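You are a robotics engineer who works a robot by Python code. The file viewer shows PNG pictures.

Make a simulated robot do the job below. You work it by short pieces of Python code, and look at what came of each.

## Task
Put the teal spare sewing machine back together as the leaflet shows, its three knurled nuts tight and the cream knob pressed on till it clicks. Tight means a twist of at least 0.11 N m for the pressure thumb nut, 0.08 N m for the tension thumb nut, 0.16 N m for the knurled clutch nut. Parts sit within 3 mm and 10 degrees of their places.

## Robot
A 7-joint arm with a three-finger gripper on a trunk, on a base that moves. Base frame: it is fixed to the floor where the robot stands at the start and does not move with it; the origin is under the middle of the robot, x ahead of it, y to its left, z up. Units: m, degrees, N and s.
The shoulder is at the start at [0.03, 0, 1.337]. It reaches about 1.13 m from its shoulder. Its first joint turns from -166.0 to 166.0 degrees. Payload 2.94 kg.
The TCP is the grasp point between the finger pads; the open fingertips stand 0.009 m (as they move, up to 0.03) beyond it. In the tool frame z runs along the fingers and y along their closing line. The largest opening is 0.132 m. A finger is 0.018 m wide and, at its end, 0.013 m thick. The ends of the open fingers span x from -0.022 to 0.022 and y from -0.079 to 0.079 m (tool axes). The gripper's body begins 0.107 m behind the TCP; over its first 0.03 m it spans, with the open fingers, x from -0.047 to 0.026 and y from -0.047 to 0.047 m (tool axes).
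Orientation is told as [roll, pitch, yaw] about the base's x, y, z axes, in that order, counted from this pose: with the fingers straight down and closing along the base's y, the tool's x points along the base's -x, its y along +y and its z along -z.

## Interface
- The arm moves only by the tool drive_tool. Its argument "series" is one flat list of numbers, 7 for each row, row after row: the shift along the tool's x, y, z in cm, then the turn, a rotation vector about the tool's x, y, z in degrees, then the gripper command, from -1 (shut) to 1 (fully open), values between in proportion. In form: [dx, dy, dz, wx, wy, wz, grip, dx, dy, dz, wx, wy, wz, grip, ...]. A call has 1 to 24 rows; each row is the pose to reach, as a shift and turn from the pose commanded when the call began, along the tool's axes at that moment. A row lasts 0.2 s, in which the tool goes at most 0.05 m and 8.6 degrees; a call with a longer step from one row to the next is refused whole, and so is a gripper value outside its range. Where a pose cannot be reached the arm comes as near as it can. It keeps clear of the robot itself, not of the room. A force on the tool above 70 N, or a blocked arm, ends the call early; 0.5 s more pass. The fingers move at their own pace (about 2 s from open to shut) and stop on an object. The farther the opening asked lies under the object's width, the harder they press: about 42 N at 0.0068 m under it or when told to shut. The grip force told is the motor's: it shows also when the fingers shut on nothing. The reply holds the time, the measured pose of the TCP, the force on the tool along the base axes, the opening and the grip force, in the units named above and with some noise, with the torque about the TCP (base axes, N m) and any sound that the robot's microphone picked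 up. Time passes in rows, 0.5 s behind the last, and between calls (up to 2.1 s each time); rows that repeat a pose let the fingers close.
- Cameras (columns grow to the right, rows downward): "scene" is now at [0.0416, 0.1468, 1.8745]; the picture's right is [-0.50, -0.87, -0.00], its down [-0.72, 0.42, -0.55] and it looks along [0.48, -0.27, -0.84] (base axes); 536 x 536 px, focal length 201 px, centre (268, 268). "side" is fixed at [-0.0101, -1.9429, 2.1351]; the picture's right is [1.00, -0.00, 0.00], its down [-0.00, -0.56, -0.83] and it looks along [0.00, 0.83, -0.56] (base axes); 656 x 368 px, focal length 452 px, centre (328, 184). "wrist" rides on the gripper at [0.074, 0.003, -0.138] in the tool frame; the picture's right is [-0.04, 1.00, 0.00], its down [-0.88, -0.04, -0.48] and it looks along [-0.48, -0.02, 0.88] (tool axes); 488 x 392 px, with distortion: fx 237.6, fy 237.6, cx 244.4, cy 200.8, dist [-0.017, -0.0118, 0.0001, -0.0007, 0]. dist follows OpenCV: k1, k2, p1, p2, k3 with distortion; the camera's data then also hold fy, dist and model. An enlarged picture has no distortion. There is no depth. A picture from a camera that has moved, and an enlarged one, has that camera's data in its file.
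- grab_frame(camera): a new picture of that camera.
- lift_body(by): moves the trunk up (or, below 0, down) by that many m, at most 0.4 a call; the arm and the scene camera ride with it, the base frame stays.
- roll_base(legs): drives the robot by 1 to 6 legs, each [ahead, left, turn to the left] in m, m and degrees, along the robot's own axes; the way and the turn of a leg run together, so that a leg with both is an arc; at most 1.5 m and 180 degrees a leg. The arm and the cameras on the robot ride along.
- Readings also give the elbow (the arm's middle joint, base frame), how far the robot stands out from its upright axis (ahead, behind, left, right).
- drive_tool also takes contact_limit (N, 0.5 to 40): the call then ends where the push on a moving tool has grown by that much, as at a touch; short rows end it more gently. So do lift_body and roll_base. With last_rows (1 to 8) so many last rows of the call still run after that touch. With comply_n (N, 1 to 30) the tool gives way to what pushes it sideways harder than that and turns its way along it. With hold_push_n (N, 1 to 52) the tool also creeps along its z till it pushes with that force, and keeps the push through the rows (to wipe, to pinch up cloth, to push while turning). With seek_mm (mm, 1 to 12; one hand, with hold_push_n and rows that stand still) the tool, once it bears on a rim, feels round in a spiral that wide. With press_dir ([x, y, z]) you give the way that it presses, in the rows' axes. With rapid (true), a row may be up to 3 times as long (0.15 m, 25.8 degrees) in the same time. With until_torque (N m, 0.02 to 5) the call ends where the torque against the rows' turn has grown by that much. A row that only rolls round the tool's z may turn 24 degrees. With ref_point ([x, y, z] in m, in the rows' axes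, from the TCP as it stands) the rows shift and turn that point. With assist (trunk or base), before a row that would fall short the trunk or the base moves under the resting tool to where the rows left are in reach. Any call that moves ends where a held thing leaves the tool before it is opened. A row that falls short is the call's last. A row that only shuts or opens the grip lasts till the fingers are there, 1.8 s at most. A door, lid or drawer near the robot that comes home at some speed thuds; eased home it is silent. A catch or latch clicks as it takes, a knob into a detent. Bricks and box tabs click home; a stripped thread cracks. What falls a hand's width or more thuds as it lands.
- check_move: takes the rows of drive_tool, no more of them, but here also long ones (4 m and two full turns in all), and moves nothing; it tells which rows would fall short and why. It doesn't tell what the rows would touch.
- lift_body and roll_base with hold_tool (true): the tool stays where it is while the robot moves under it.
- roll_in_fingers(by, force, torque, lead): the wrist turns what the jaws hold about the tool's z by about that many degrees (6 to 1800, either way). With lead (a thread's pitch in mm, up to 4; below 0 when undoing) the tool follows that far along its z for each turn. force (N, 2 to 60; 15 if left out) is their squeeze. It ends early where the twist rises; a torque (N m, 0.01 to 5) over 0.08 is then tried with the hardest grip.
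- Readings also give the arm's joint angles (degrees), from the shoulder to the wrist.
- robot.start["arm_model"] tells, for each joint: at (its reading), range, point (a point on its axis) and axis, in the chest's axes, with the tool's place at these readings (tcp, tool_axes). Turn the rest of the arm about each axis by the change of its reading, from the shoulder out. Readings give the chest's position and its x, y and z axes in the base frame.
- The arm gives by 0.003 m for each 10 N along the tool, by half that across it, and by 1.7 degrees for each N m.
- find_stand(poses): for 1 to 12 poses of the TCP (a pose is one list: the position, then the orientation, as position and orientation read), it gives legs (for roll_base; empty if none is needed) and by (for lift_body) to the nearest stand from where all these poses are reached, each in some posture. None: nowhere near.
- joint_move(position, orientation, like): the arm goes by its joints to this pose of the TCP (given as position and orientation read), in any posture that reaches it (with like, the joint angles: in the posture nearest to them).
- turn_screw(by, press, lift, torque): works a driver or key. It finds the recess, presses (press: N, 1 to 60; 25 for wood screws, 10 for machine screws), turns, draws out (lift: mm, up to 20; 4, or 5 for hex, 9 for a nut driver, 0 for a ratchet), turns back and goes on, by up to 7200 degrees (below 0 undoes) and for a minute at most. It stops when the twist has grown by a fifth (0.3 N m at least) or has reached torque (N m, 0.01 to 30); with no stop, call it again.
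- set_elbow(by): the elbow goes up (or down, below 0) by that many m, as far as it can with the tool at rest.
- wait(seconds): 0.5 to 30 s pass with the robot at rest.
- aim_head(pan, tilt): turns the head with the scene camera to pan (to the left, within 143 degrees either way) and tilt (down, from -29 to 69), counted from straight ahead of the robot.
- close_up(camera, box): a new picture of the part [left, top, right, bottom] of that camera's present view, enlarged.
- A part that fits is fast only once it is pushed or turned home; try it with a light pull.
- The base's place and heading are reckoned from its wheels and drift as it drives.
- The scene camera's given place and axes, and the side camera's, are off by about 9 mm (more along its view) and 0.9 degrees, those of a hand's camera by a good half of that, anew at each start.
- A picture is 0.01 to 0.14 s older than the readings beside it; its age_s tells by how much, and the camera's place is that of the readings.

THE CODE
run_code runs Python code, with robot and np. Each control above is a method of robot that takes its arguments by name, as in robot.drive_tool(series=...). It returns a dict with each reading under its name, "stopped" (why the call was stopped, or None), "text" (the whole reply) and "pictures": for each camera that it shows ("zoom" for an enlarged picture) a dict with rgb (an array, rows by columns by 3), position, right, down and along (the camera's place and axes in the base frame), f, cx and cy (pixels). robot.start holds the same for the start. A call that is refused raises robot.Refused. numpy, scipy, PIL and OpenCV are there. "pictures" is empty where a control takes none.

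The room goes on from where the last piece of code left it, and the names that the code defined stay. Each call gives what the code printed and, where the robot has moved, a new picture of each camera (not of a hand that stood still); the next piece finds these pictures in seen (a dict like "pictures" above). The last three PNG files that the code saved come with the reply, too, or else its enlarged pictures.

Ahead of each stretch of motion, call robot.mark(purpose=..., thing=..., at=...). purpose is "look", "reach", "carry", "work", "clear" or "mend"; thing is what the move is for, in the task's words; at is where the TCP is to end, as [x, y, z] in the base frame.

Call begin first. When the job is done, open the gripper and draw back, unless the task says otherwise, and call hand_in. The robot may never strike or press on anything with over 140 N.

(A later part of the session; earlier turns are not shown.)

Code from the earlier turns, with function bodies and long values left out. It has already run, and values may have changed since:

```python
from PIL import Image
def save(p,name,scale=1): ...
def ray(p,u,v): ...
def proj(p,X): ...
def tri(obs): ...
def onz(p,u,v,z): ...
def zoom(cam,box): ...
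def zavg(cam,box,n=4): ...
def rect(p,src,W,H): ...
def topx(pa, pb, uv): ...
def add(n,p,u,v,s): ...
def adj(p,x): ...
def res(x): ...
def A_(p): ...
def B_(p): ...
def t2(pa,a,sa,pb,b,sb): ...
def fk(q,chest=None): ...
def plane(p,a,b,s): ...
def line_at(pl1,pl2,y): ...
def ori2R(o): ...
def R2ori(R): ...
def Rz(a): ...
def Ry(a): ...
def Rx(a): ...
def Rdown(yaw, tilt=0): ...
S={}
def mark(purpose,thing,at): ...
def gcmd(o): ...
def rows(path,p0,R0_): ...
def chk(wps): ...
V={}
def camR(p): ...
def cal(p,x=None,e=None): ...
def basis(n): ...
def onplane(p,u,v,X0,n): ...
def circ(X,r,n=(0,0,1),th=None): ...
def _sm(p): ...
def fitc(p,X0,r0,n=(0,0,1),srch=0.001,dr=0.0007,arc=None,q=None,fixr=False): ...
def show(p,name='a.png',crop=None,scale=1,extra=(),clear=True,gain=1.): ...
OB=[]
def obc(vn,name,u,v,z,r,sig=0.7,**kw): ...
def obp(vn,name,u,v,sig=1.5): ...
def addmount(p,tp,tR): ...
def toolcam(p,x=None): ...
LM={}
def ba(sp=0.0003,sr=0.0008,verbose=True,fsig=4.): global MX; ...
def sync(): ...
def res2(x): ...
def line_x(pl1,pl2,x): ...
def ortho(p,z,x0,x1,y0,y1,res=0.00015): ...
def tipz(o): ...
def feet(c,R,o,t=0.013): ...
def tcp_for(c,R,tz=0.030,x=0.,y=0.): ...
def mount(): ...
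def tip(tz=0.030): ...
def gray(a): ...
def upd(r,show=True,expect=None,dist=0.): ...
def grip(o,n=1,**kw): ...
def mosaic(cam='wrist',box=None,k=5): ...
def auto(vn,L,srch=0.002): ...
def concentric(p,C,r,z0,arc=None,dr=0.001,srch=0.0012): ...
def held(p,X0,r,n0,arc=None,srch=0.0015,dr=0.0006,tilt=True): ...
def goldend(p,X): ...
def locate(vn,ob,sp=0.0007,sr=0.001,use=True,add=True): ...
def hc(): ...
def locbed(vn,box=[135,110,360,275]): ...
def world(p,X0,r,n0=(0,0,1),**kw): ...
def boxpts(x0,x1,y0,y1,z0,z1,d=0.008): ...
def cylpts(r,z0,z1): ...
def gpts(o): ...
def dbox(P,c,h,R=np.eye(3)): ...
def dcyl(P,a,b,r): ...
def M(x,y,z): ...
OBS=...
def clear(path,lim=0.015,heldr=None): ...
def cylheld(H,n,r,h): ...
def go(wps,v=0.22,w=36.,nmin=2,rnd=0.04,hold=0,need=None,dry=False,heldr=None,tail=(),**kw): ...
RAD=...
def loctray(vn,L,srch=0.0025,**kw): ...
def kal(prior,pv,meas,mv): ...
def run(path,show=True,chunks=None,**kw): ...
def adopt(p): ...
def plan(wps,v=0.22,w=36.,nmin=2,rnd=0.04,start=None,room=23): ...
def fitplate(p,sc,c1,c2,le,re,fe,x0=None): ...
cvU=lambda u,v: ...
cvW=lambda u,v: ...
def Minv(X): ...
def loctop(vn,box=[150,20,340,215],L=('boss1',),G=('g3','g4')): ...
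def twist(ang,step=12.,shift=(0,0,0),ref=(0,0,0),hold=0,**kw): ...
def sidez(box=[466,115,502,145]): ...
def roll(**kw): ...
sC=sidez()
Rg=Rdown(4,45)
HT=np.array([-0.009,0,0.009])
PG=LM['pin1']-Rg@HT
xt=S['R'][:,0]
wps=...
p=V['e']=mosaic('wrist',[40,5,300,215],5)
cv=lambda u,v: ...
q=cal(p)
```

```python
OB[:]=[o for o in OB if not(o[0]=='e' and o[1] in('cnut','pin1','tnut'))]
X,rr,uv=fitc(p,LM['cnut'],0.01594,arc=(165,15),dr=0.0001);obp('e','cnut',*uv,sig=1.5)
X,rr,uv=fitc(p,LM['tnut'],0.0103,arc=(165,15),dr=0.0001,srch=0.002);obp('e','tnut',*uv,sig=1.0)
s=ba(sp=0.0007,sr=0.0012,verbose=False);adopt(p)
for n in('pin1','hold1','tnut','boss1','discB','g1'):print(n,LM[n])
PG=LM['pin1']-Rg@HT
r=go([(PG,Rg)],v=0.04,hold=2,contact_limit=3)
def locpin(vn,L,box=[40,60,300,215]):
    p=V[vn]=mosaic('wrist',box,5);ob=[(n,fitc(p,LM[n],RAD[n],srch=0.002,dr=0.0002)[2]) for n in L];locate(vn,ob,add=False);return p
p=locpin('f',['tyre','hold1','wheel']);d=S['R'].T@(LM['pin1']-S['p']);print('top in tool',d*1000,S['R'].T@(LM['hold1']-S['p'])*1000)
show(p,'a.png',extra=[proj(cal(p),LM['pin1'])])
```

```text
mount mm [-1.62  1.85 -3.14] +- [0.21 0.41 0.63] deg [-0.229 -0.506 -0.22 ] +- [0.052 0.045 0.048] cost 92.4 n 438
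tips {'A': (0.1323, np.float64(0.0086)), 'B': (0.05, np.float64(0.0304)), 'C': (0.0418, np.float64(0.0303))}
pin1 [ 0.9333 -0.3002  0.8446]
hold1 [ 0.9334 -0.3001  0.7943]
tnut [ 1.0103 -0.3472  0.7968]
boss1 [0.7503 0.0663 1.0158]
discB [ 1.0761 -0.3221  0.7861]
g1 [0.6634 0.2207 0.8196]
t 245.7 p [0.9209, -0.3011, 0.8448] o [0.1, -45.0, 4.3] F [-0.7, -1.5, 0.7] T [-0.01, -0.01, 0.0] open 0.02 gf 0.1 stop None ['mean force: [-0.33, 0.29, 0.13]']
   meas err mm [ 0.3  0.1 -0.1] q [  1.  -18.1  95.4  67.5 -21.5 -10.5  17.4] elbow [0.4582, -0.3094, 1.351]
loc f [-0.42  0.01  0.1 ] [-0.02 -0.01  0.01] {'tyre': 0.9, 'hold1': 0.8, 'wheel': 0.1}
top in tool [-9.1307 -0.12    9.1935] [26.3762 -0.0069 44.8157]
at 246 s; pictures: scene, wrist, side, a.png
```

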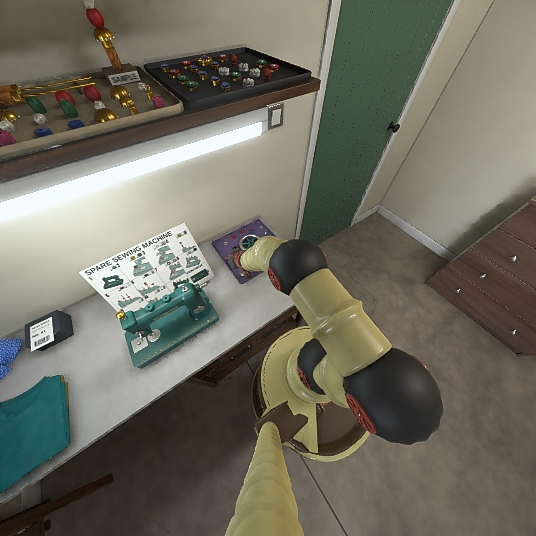

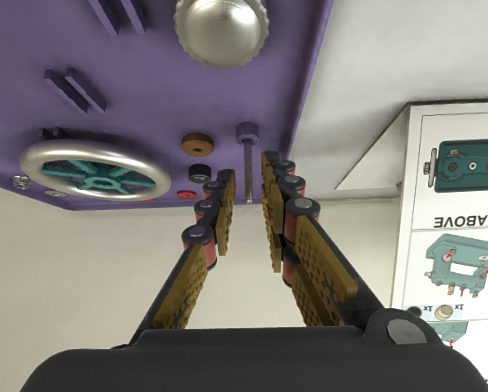

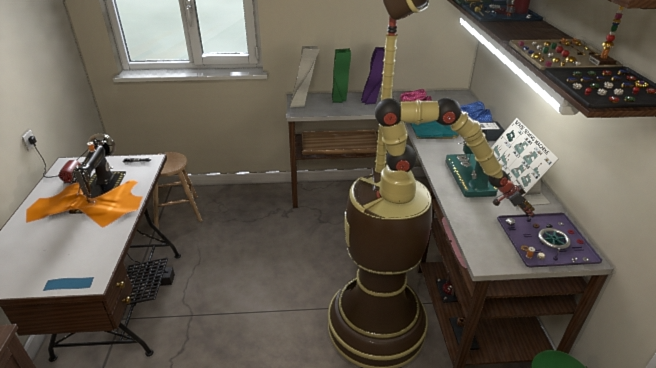

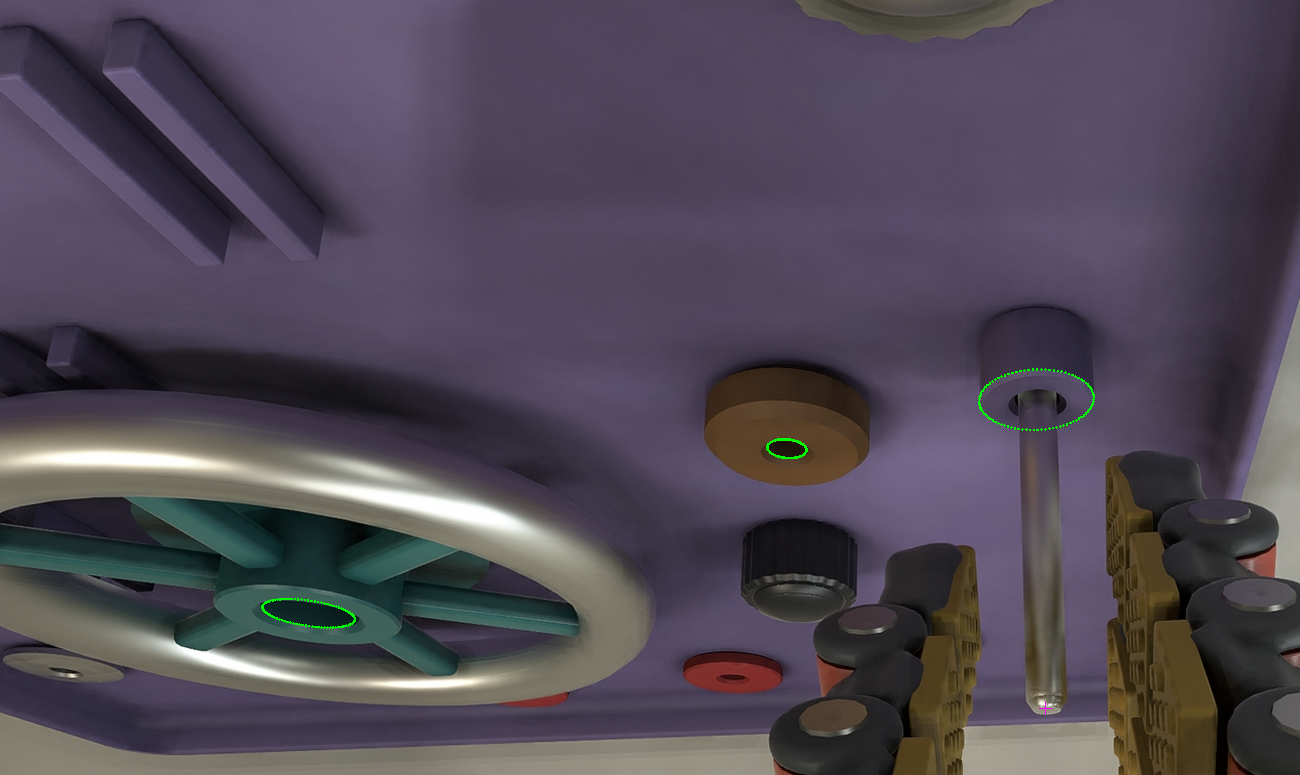

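```python
print({k:np.round(v,4).tolist() for k,v in LM.items()})
print(RAD); print(OBS.keys()); print({k:v for k,v in S.items() if k!='r'})
print(S['r']['text'])
for c in('scene','side','wrist'):
    p=robot.grab_frame(camera=c)['pictures'][c]; Image.fromarray(p['rgb']).resize((p['rgb'].shape[1]*2,p['rgb'].shape[0]*2),Image.LANCZOS).save(c+'.png')
```

```text
{'washer': [0.8502, -0.4897, 0.7862], 'spool': [0.8514, -0.5372, 0.825], 'wheel': [0.9923, -0.4408, 0.8061], 'tyre': [0.9525, -0.342, 0.7923], 'discA': [1.0835, -0.5567, 0.7861], 'discB': [1.0761, -0.3221, 0.7861], 'pc1': [0.8868, -0.4328, 0.794], 'pc2': [0.8339, -0.4464, 0.7862], 'pc3': [0.8204, -0.3927, 0.7861], 'pc4': [0.8733, -0.3794, 0.7942], 'pknob': [0.852, -0.4137, 0.7965], 'red2': [1.097, -0.3798, 0.7867], 'bobbin': [0.9729, -0.2941, 0.7948], 'bcup': [1.0223, -0.2942, 0.7986], 'hold1': [0.9334, -0.3001, 0.7943], 'pin1': [0.9333, -0.3002, 0.8446], 'red1': [1.1082, -0.4447, 0.787], 'g1': [0.6634, 0.2207, 0.8196], 'g2': [0.6674, 0.221, 0.8196], 'g3': [0.811, 0.2309, 0.8196], 'g4': [0.815, 0.2312, 0.8196], 'hFL': [0.7098, 0.2308, 0.8195], 'fp1': [0.7228, 0.1624, 0.9005], 'fp2': [0.7643, 0.1666, 0.9018], 'nplate': [0.7448, 0.1443, 0.8199], 'case': [0.9886, -0.5549, 0.7967], 'hold2': [0.9546, -0.5541, 0.7942], 'pin2': [0.9547, -0.5539, 0.8447], 'pspring': [0.9547, -0.5801, 0.8036], 'tspring': [1.032, -0.5596, 0.7934], 'pnut': [0.9049, -0.3321, 0.7969], 'cnut': [0.8431, -0.3152, 0.7974], 'knob': [0.8977, -0.5427, 0.7993], 'pstud': [0.7488, 0.1425, 1.0487], 'wpin': [0.7589, -0.0608, 1.0272], 'kshaft': [0.7104, -0.0639, 0.8861], 'g1r': [0.6862, -0.1032, 0.8193], 'g2r': [0.6901, -0.1026, 0.8196], 'boss1': [0.7503, 0.0663, 1.0158], 'boss2': [0.7548, 0.0059, 1.0151], 'tstud': [0.6758, 0.1369, 0.9509], 'tnut': [1.0103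, -0.3472, 0.7968]}
{'tyre': 0.00345, 'bobbin': 0.0101, 'red1': 0.0139, 'red2': 0.0139, 'hold1': 0.0088, 'hold2': 0.0088, 'discA': 0.0129, 'discB': 0.0129, 'wheel': 0.00835, 'washer': 0.0084, 'spool': 0.0126, 'cnut': 0.01594, 'pnut': 0.00993, 'boss1': 0.01242, 'boss2': 0.01242}
dict_keys(['bed', 'head', 'arm', 'pillar', 'pstud', 'tstud', 'tbase', 'kshaft', 'kdial', 'shaft', 'sboss', 'boss1', 'boss2', 'wpin', 'leaflet', 'lamp', 'wall', 'bench', 'pin1', 'pin2', 'spool', 'wheel', 'pspring', 'pnut', 'cnut'])
{'p': array([ 0.9204, -0.301 ,  0.8447]), 'R': array([[-0.7053, -0.0725,  0.7052],
       [-0.0512,  0.9974,  0.0512],
       [-0.7071, -0.    , -0.7071]]), 'open': 0.02, 'q': array([  1. , -18.1,  95.4,  67.5, -21.5, -10.5,  17.4]), 'g': 0.02, 'cam': {'position': array([ 0.9834, -0.2117,  0.9505]), 'right': array([0.9029, 0.4297, 0.0037]), 'down': array([ 0.3521, -0.7448,  0.5668]), 'along': array([ 0.2463, -0.5104, -0.8239]), 'f': 237.6, 'cx': 244.4, 'cy': 200.8, 'fy': 237.6, 'dist': array([-0.017 , -0.0118,  0.0001, -0.0007,  0.    ]), 'model': 'radial', 'age_s': 0.033, 'rgb': array([[[201, 200, 192],
        [201, 201, 193],
        [201, 201, 193],
        ...,
        [124, 120, 111],
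        [124, 120, 112],
        [124, 120, 112]],

       [[203, 202, 195],
        [201, 201, 194],
        [201, 200, 192],
        ...,
        [125, 122, 112],
        [124, 121, 112],
        [125, 122, 113]],

       [[201, 200, 193],
        [201, 200, 193],
        [202, 201, 193],
        ...,
        [124, 122, 112],
        [124, 122, 112],
        [126, 125, 115]],

       ...,

       [[ 75,  71,  58],
        [ 79,  75,  62],
        [ 78,  75,  61],
        ...,
        [ 71,  74,  73],
        [ 73,  75,  74],
        [ 75,  77,  76]],

       [[ 77,  74,  59],
        [ 77,  74,  61],
        [ 75,  73,  60],
        ...,
        [ 71,  74,  74],
        [ 71,  73,  73],
        [ 71,  73,  73]],

       [[ 73,  72,  56],
        [ 74,  72,  58],
        [ 74,  72,  59],
        ...,
        [ 70,  74,  73],
        [ 70,  73,  73],
        [ 71,  74,  73]]], shape=(392, 488, 3), dtype=uint8)}, 'pr': array([ 1.0221, -0.2916,  0.8219]), 'var': 4e-08, 'vr': 3.5999999999999994e-07, 'pm': array([ 0.9209, -0.301 ,  0.8446]), 'cp': (array([ 0.9206, -0.3011,  0.8446]), np.float64(5.536710043024729e-07)), 'c': array([ 0.9205, -0.3011,  0.8447]), 'cv': np.float64(2.707884875716435e-07)}
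time: 245.7
position: [0.9209, -0.3011, 0.8448]
orientation: [0.1, -45.0, 4.3]
contact_force: [-0.7, -1.5, 0.7]
mean force: [-0.33, 0.29, 0.13]
ft_torque: [-0.01, -0.01, 0.0]
opening: 0.02
grasp_force: 0.1
joint angles: [1.0, -18.1, 95.4, 67.5, -21.5, -10.5, 17.4]
elbow: [0.4582, -0.3094, 1.351]
joints allow a turn about the tool's z of: [160.0, -190.0]
trunk travel left (down, up): [-0.192, 0.348]
robot x, y, heading: [0.2684, -0.3077, -0.1]
stands out: [0.688, 0.302, 0.274, 0.27]
chest position: [0.2726, -0.3068, 1.1278]
chest axes: [[1.0, -0.0025, -0.0035], [0.0025, 1.0, -0.0009], [0.0035, 0.0009, 1.0]]
head pan, tilt: [-29.9, 56.5]
at 246 s; pictures: scene.png, side.png, wrist.png
```

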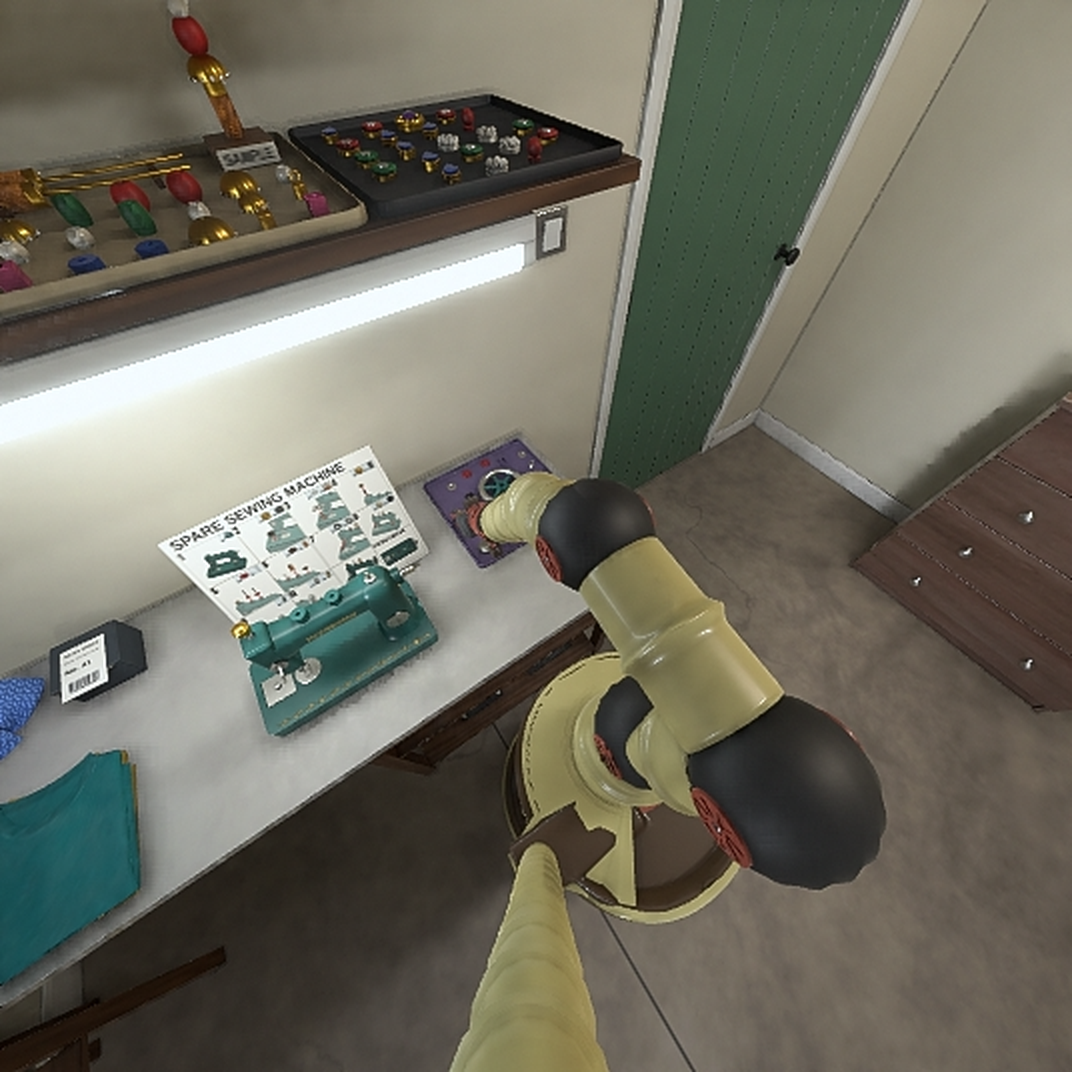

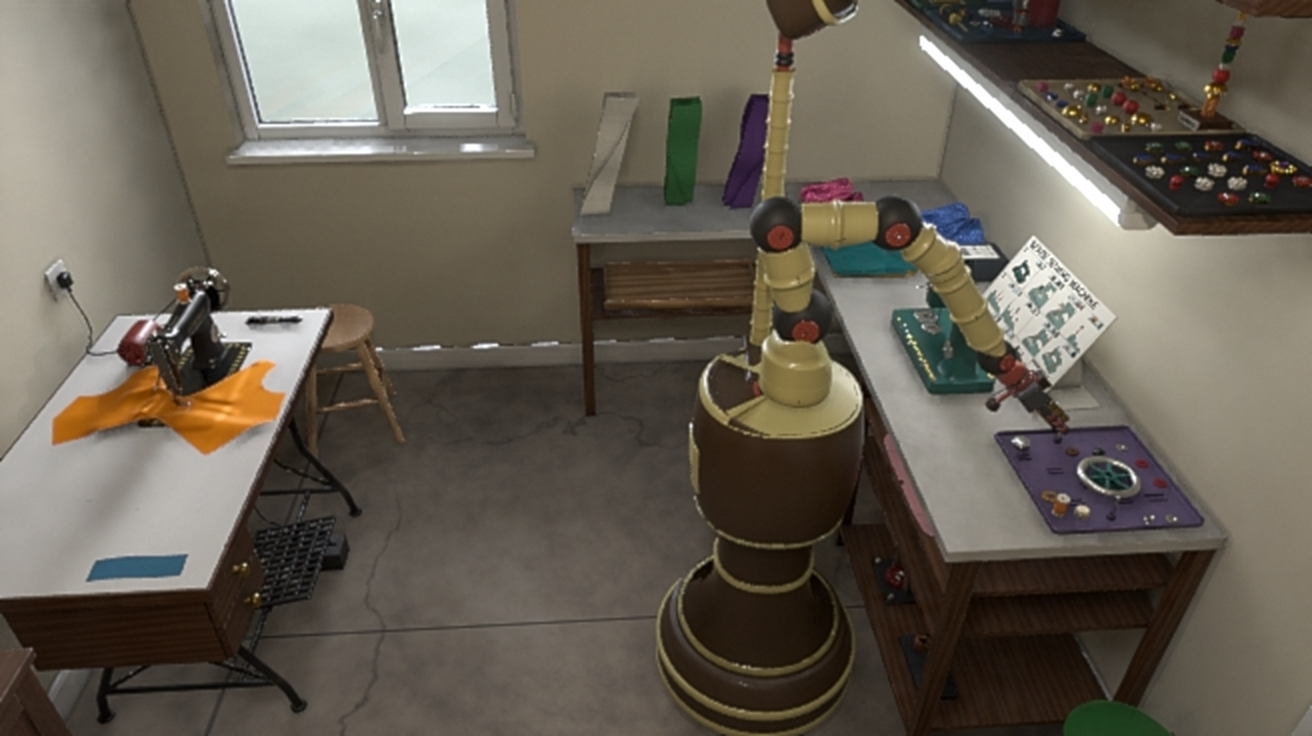

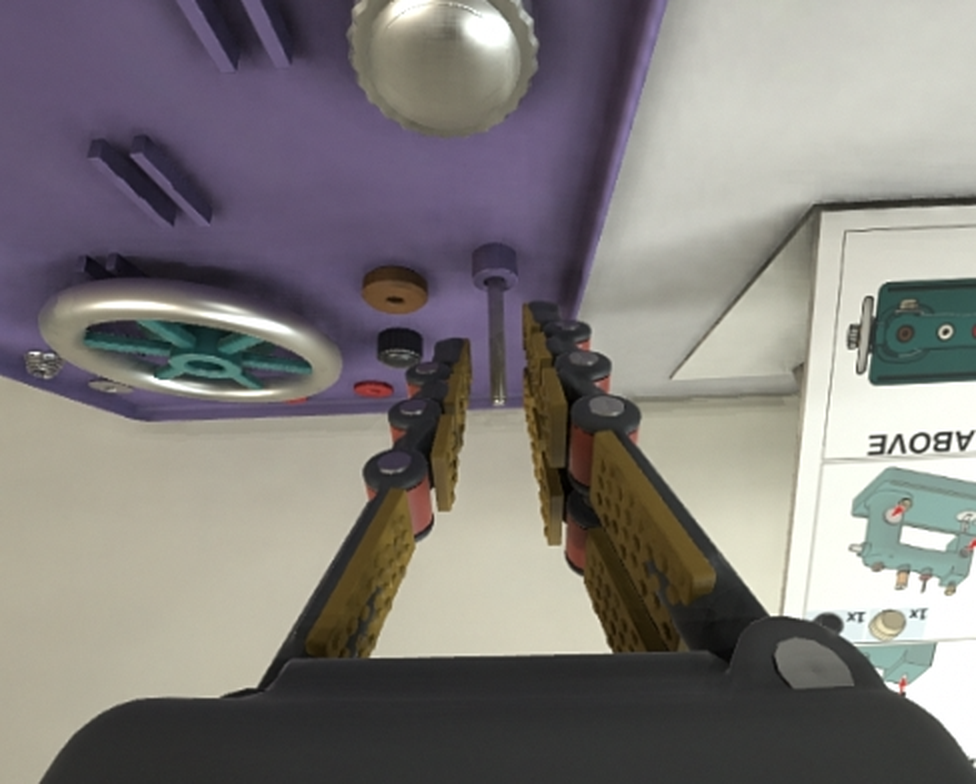

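```python
r_=grip(0.002,2)
p=V['p1g']=mosaic('wrist',[190,100,310,230],6);show(p,'a.png')
```

```text
t 247.1 p [0.9211, -0.301, 0.8444] o [0.1, -44.9, 4.2] F [0.4, -0.4, -0.2] T [-0.01, -0.01, -0.01] open 0.0059 gf 41.1 stop None ['mean force: [-0.1, -0.16, 0.08]']
at 247 s; pictures: scene, wrist, side, a.png
```

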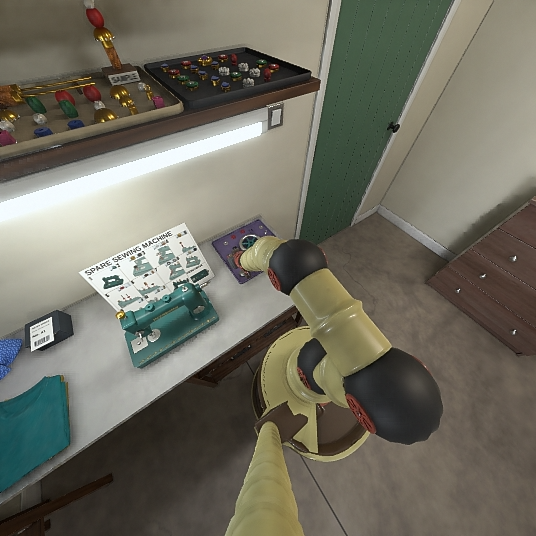

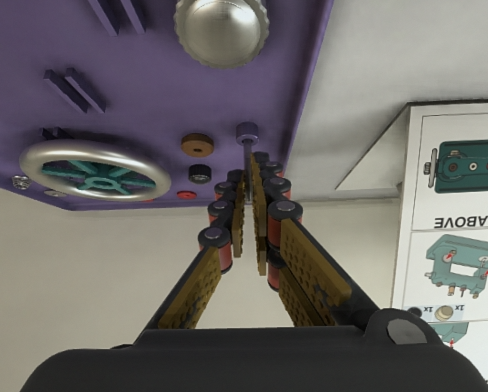

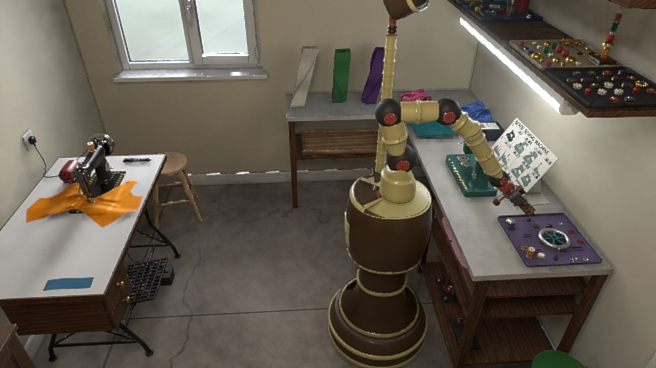

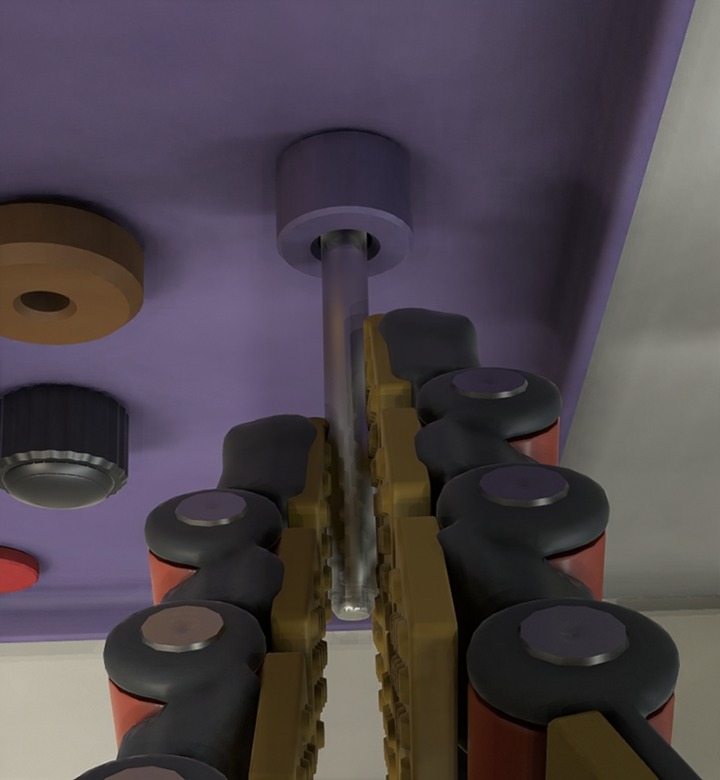

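```python
OBS.pop('pin1',None);OBS.pop('pspring',None);OBS.pop('pnut',None)
Rg=Rdown(4,45)
PB=np.array([0.0333,0,0.0516]);PD=np.array([.7071,0,.7071])
hp=np.array([PB-PD*t for t in np.linspace(0,0.06,7)])
def tcpP(X,R,H): return np.array(X,float)-R@H
p0=S['c'].copy()
for yaw in (4,20):
    Rb=Rdown(yaw,45)
    pb=tcpP(LM['boss1']+[0,0,0.014],Rb,PB)
    wps=[(p0+[0,0,0.035],Rg,0.002),(np.array([0.80,-0.24,1.08]),Rg,0.002),(pb+[-0.01,-0.07,0.035],Rb,0.002),(pb,Rb,0.002)]
    chk(wps+[(pb-[0,0,0.03],Rb)])
    path=go(wps,dry=True,heldr=hp)
```

```text
every row is in reach
clearance {'bench': (0.0061, 0)} rows 20
every row is in reach
clearance {'bench': (0.0061, 0)} rows 20
at 247 s; pictures: scene, wrist, side
```

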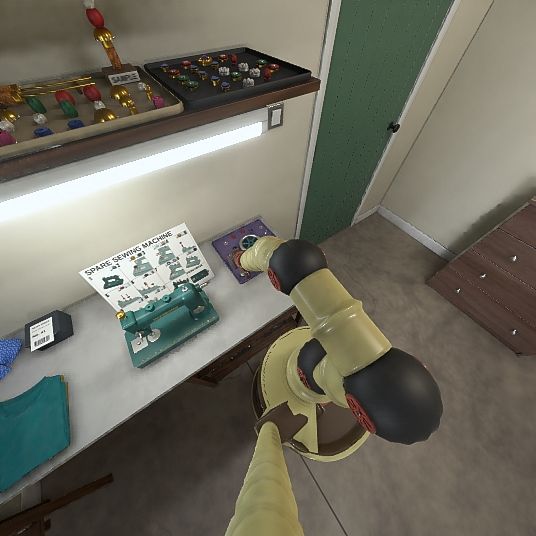

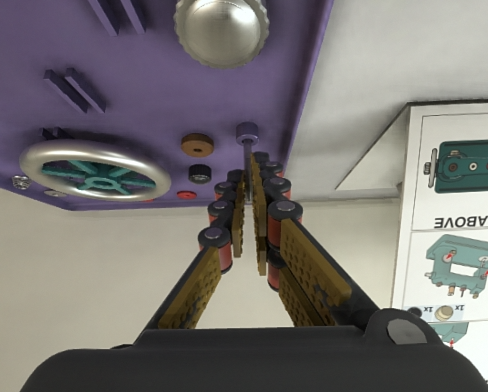

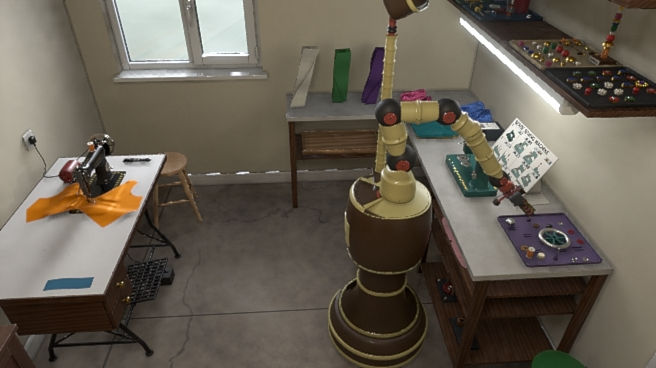

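```python
def go2(pre,wps,v=0.24,w=38.,rnd=0.04,need=0.004,heldr=None,dry=False,hold=0,**kw):
    """pre: slow rows (p,R,g) run first, in the same call"""
    g0=S['g'];S['g']=pre[-1][2]
    path=plan(wps,v,w,2,rnd,start=(pre[-1][0],pre[-1][1]),room=24-len(pre)-hold);S['g']=g0
    e=np.r_[0,np.cumsum(plan.ns)];ch=[path[a:b] for a,b in zip(e[:-1],e[1:])];ch[0]=list(pre)+ch[0];ch[-1]=ch[-1]+[path[-1]]*hold
    sp,sR=S['p'],S['R'];S['p'],S['R']=pre[-1][0],pre[-1][1]
    try:d=clear(path,heldr=heldr)
    finally:S['p'],S['R']=sp,sR
    print('chunks',[len(c) for c in ch])
    if dry:return path
    if d<need: raise RuntimeError('too close')
    return run(list(pre)+path,chunks=ch,**kw)
Rb=Rdown(4,45);pb=tcpP(LM['boss1']+[0,0,0.014],Rb,PB)
mark('carry','first spool pin',pb-[0,0,0.024])
pre=[(p0+[0,0,z],Rg,0.002) for z in(0.002,0.007,0.015)]
wps=[(p0+[0,0,0.05],Rg,0.002),(np.array([0.79,-0.22,1.09]),Rg,0.002),(pb+[-0.005,-0.07,0.03],Rb,0.002),(pb,Rb,0.002)]
r_=go2(pre,wps,heldr=hp)
p=V['b1a']=mosaic('wrist',[90,40,400,230],5);q=cal(p);tq=toolcam(p)
show(p,'a.png',extra=[proj(q,circ(LM['boss1'],0.01242)),proj(q,circ(LM['boss2'],0.01242)),proj(tq,circ(PB,0.003,PD)),proj(q,LM['wpin'])])
```

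```text
clearance {} rows 19
chunks [22]
t 251.7 p [0.7392, 0.0652, 1.0909] o [0.0, -44.9, 4.1] F [0.0, 0.4, 0.2] T [0.01, -0.01, -0.01] open 0.0059 gf 40.9 stop None []
   meas err mm [ 1.4 -0.1  0.7] q [-55.2 -43.2  90.8  66.3 -49.7  45.9  80.5] elbow [0.3197, -0.2745, 1.4121]
at 252 s; pictures: scene, wrist, side, a.png
```

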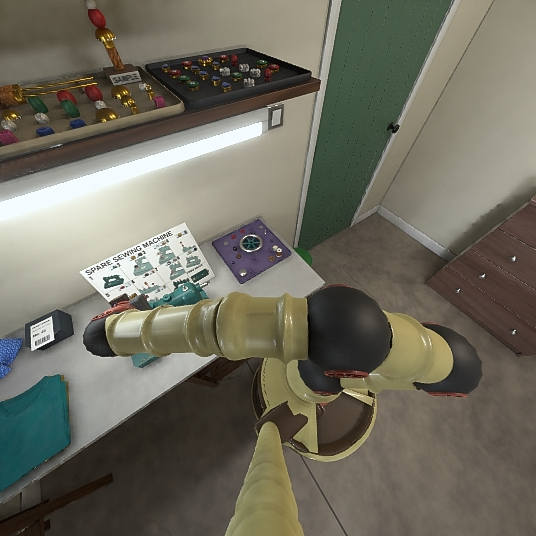

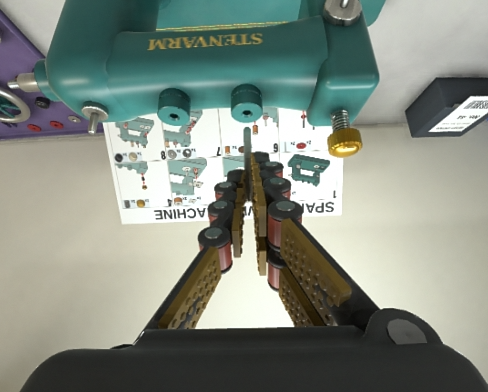

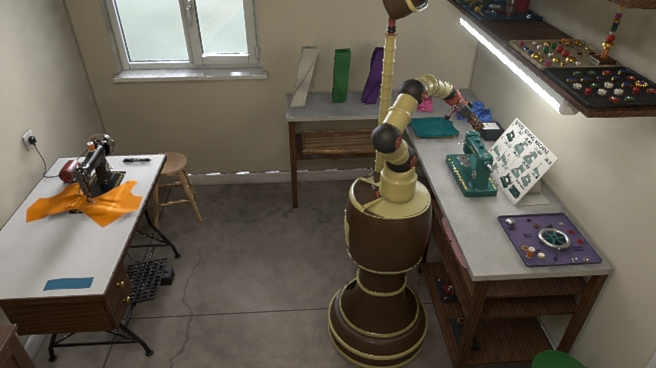

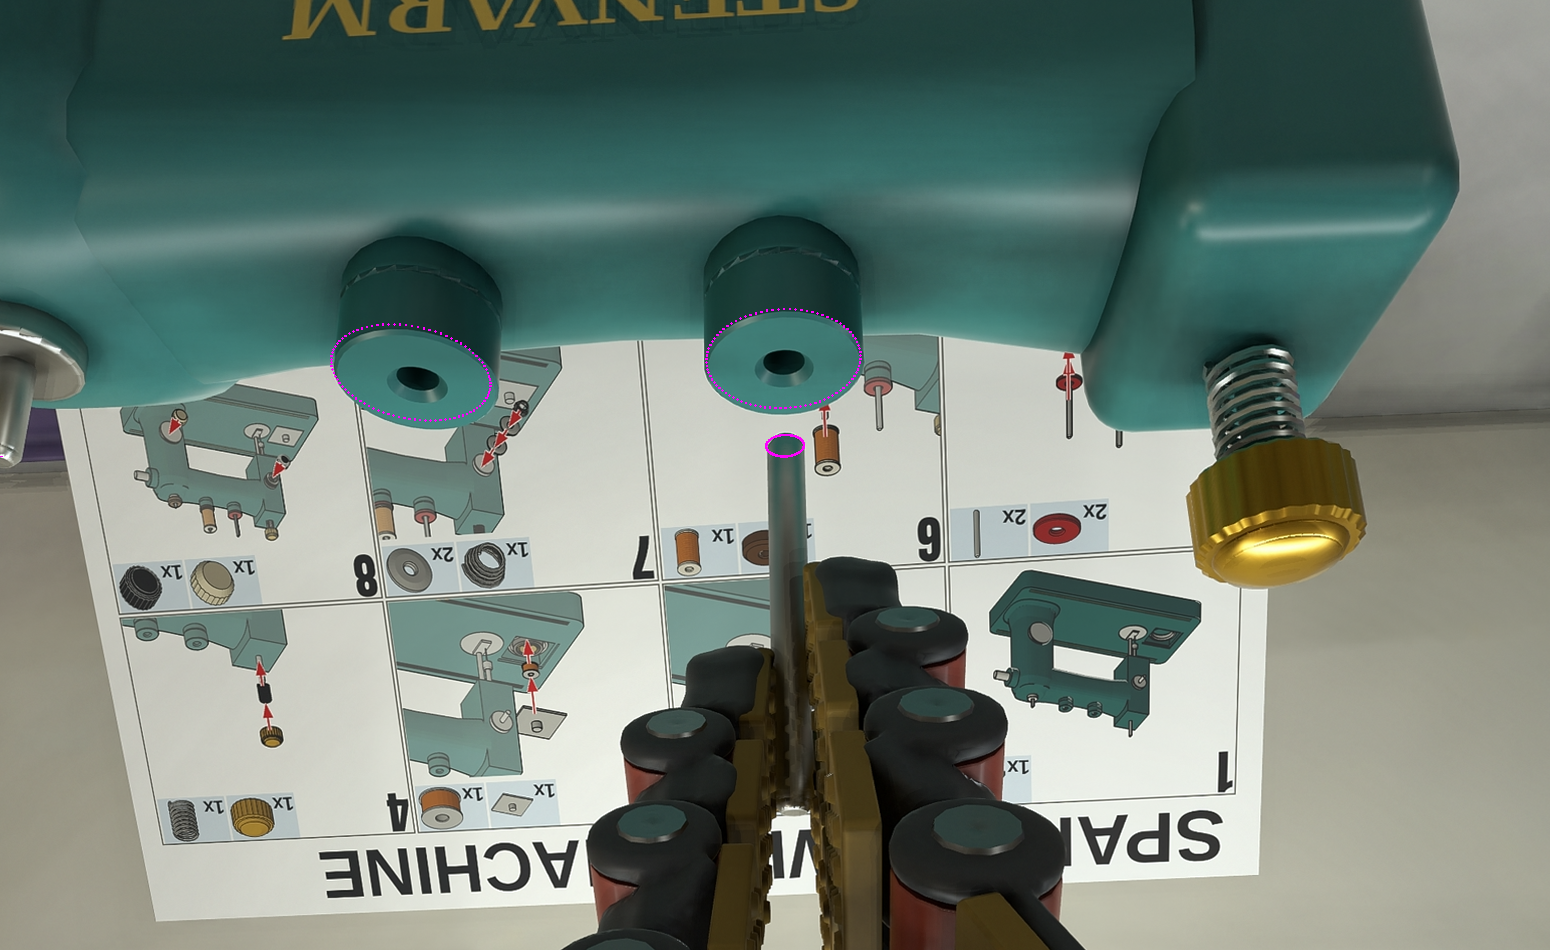

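```python
from collections import Counter
print({n:[o[0] for o in OB if o[1]==n] for n in('boss1','boss2','wpin','tstud','kshaft','pstud','shaft')})
p=V['b1']=mosaic('wrist',[0,0,420,200],5);q=cal(p);tq=toolcam(p)
show(p,'a.png',crop=[0,0,1100,800],extra=[proj(q,LM[k]) for k in('wpin','boss2','kshaft')]+[proj(q,[0.766,-0.151,0.972])])
show(p,'b.png',crop=[1100,0,2100,900],extra=[proj(q,LM[k]) for k in('tstud','boss1','pstud')])
```

```text
{'boss1': ['U', 'W', 'X', 'a'], 'boss2': ['W', 'X'], 'wpin': ['U', 'W'], 'tstud': ['a', 'U'], 'kshaft': ['U', 'W'], 'pstud': ['U', 'W', 'X'], 'shaft': ['U']}
at 252 s; pictures: a.png, b.png
```

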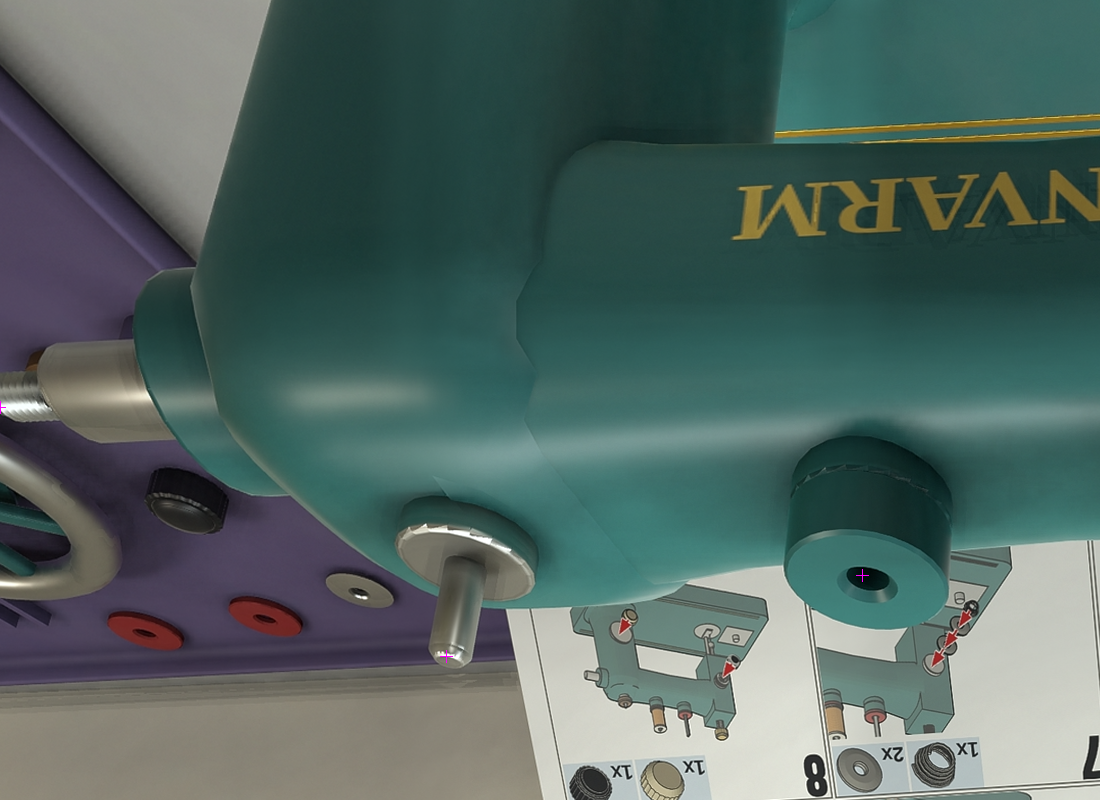

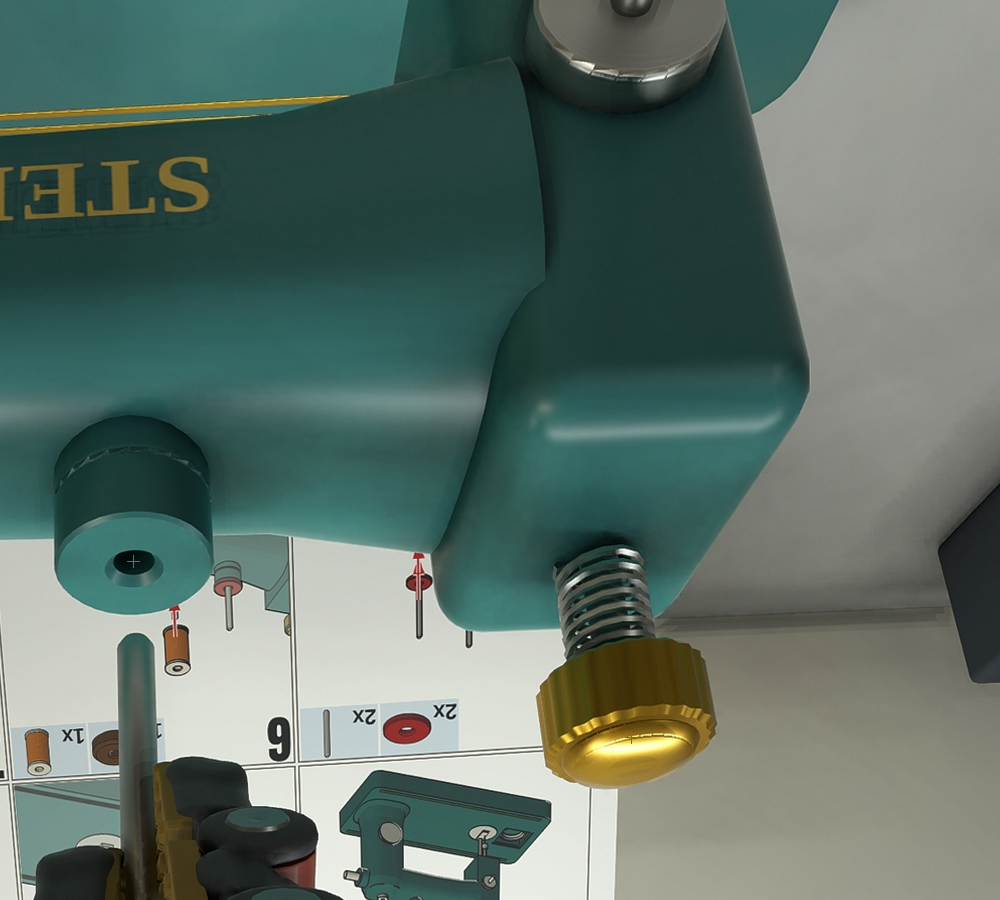

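```python
p=V['b1'];q=cal(p);tq=toolcam(p)
for n in('boss1','boss2'):
    for r0,dr in((0.0120,0.0006),(0.00465,0.0004)):
        X,rr,uv=fitc(p,LM[n]+[0.001,0,0],r0,srch=0.002,dr=dr);print(n,X.round(4),round(rr*2000,2),uv.round(1))
X,rr,uv=fitc(p,PB,0.003,PD,q=tq,srch=0.001,dr=0.0002,arc=(180,360));print('tip',X,rr)
show(p,'a.png',crop=[1130,490,1340,720],scale=5,clear=False);show(p,'b.png',crop=[760,490,970,720],scale=5)
```

```text
boss1 [0.752  0.0664 1.0158] 24.87 [1233.5  568.7]
boss1 [0.7521 0.0664 1.0158] 9.51 [1233.8  568.8]
boss2 [0.7572 0.006  1.0151] 25.02 [866.7 584.8]
boss2 [0.7573 0.006  1.0151] 9.57 [867.2 585. ]
tip [0.0338 0.     0.0511] 0.0026116666666666667
at 252 s; pictures: a.png, b.png
```

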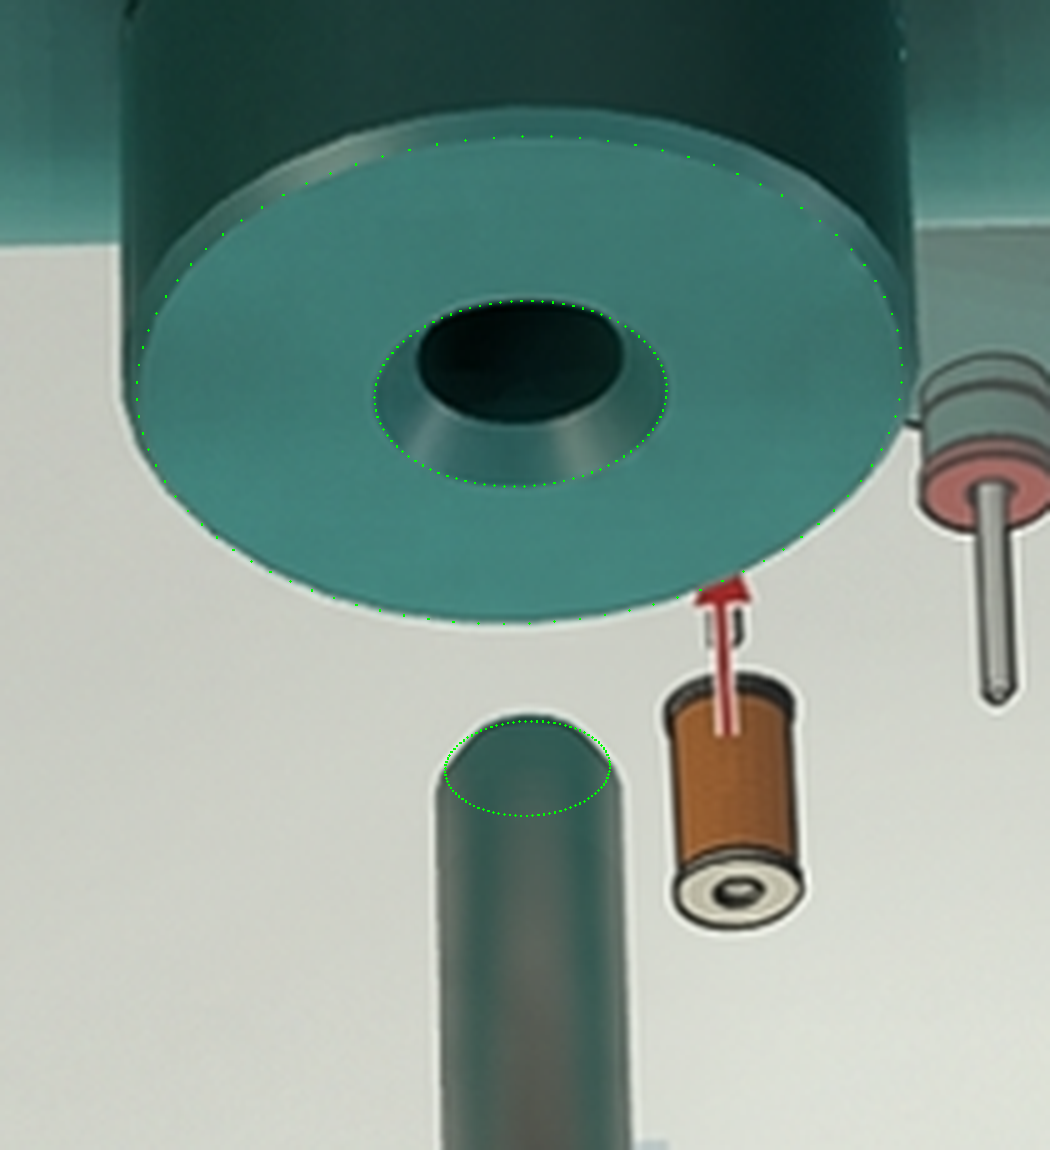

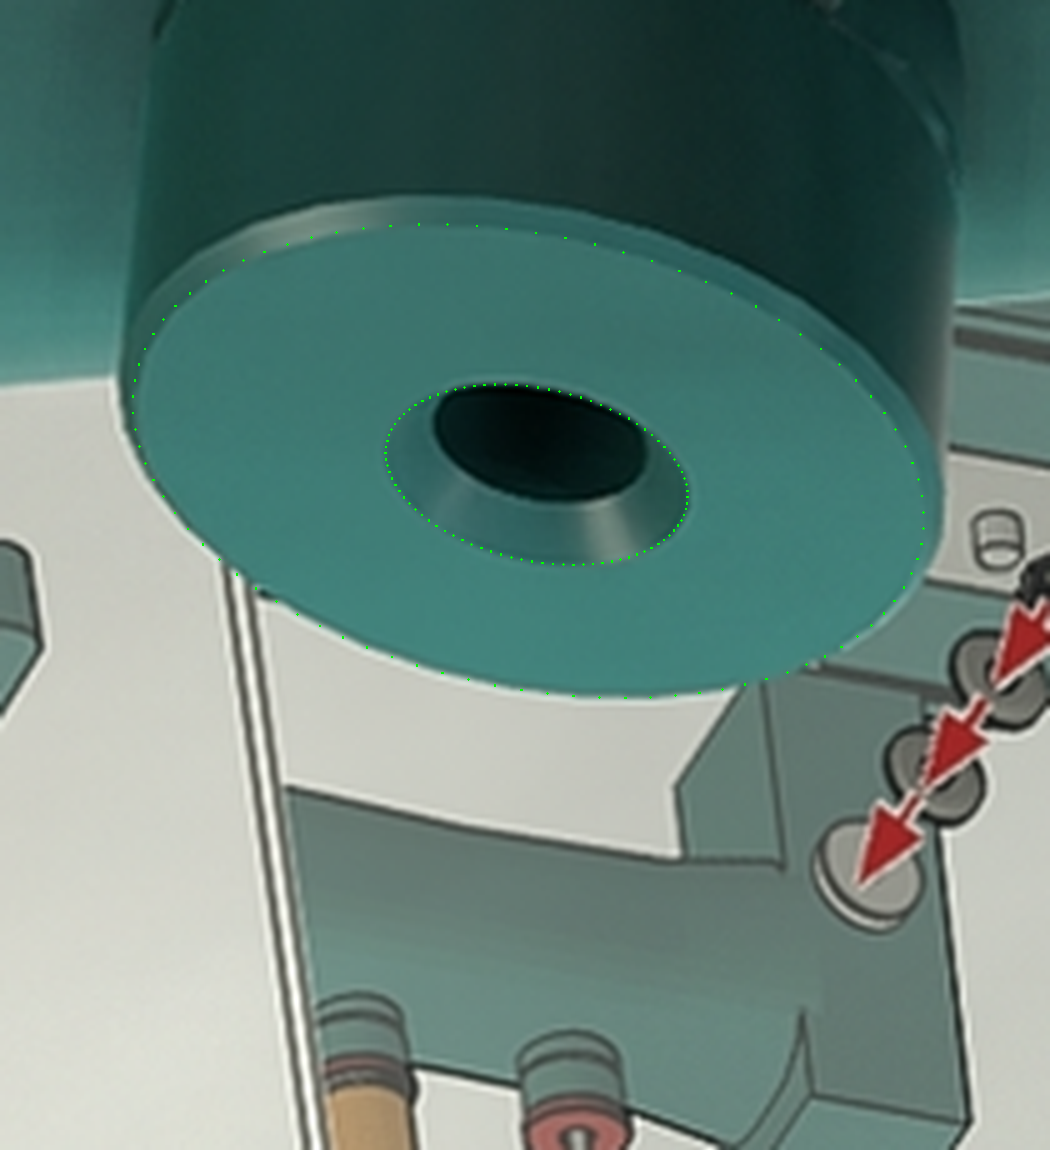

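```python
p=V['b1'];q=cal(p)
OB.append(('b1','boss1',1233.6,568.7,0.5));OB.append(('b1','boss2',866.9,584.9,0.5))
for n in('red1','red2','discB'):
    X,rr,uv=fitc(p,LM[n],RAD[n],srch=0.006,dr=0.0003);print(n,((X-LM[n])*1000).round(1),rr*2000,uv)
    OB.append(('b1',n,uv[0],uv[1],2.0))
obp('b1','wpin',449.5,658,2.5)
show(p,'a.png',crop=[80,480,560,720],scale=3)
s=ba(sp=0.0007,sr=0.0012,verbose=False);print(p['e'][:3]*1000,np.degrees(p['e'][3:]))
for n in('boss1','boss2','wpin','pstud','tstud','kshaft','red1','red2','discB'):print(n,LM[n].round(4), Minv(LM[n]).round(4))
adopt(p);print(S['p'],S['c'],R2ori(S['R']),S['p']+S['R']@PB)
```

```text
red1 [1. 0. 0.] 27.75125 [144.6809 632.9106]
red2 [1.3 0.  0. ] 27.94235294117647 [265.0739 618.7893]
discB [1.1 0.2 0. ] 26.0 [359.7682 590.6402]
mount mm [-1.61  2.06 -3.53] +- [0.2  0.39 0.57] deg [-0.222 -0.507 -0.225] +- [0.051 0.043 0.045] cost 93.9 n 456
tips {'A': (0.1323, np.float64(0.0083)), 'B': (0.05, np.float64(0.03)), 'C': (0.0418, np.float64(0.03))}
[-0.5446  0.0584 -0.3216] [-0.026   0.003  -0.0005]
boss1 [0.7503 0.0663 1.0164] [  -0.  -138.1 1016.4]
boss2 [0.7544 0.0066 1.0165] [  -0.  -198.  1016.5]
wpin [ 0.7591 -0.061   1.0273] [   0.  -265.8 1027.3]
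pstud [0.7489 0.1425 1.0492] [   3.7  -62.  1049.2]
tstud [0.6759 0.1369 0.9514] [-69.5 -62.7 951.4]
kshaft [ 0.7105 -0.0639  0.8865] [ -48.7 -265.3  886.5]
red1 [ 1.1083 -0.4447  0.7873] [ 322.2 -672.4  787.3]
red2 [ 1.097  -0.3798  0.787 ] [ 315.4 -606.9  787. ]
discB [ 1.0761 -0.3221  0.7864] [ 298.4 -547.9  786.4]
[0.7383 0.0653 1.0902] [0.7381 0.0654 1.0901] [ -0.0192 -44.9068   4.0821] [0.7511 0.0662 1.0301]
at 252 s; pictures: a.png
```

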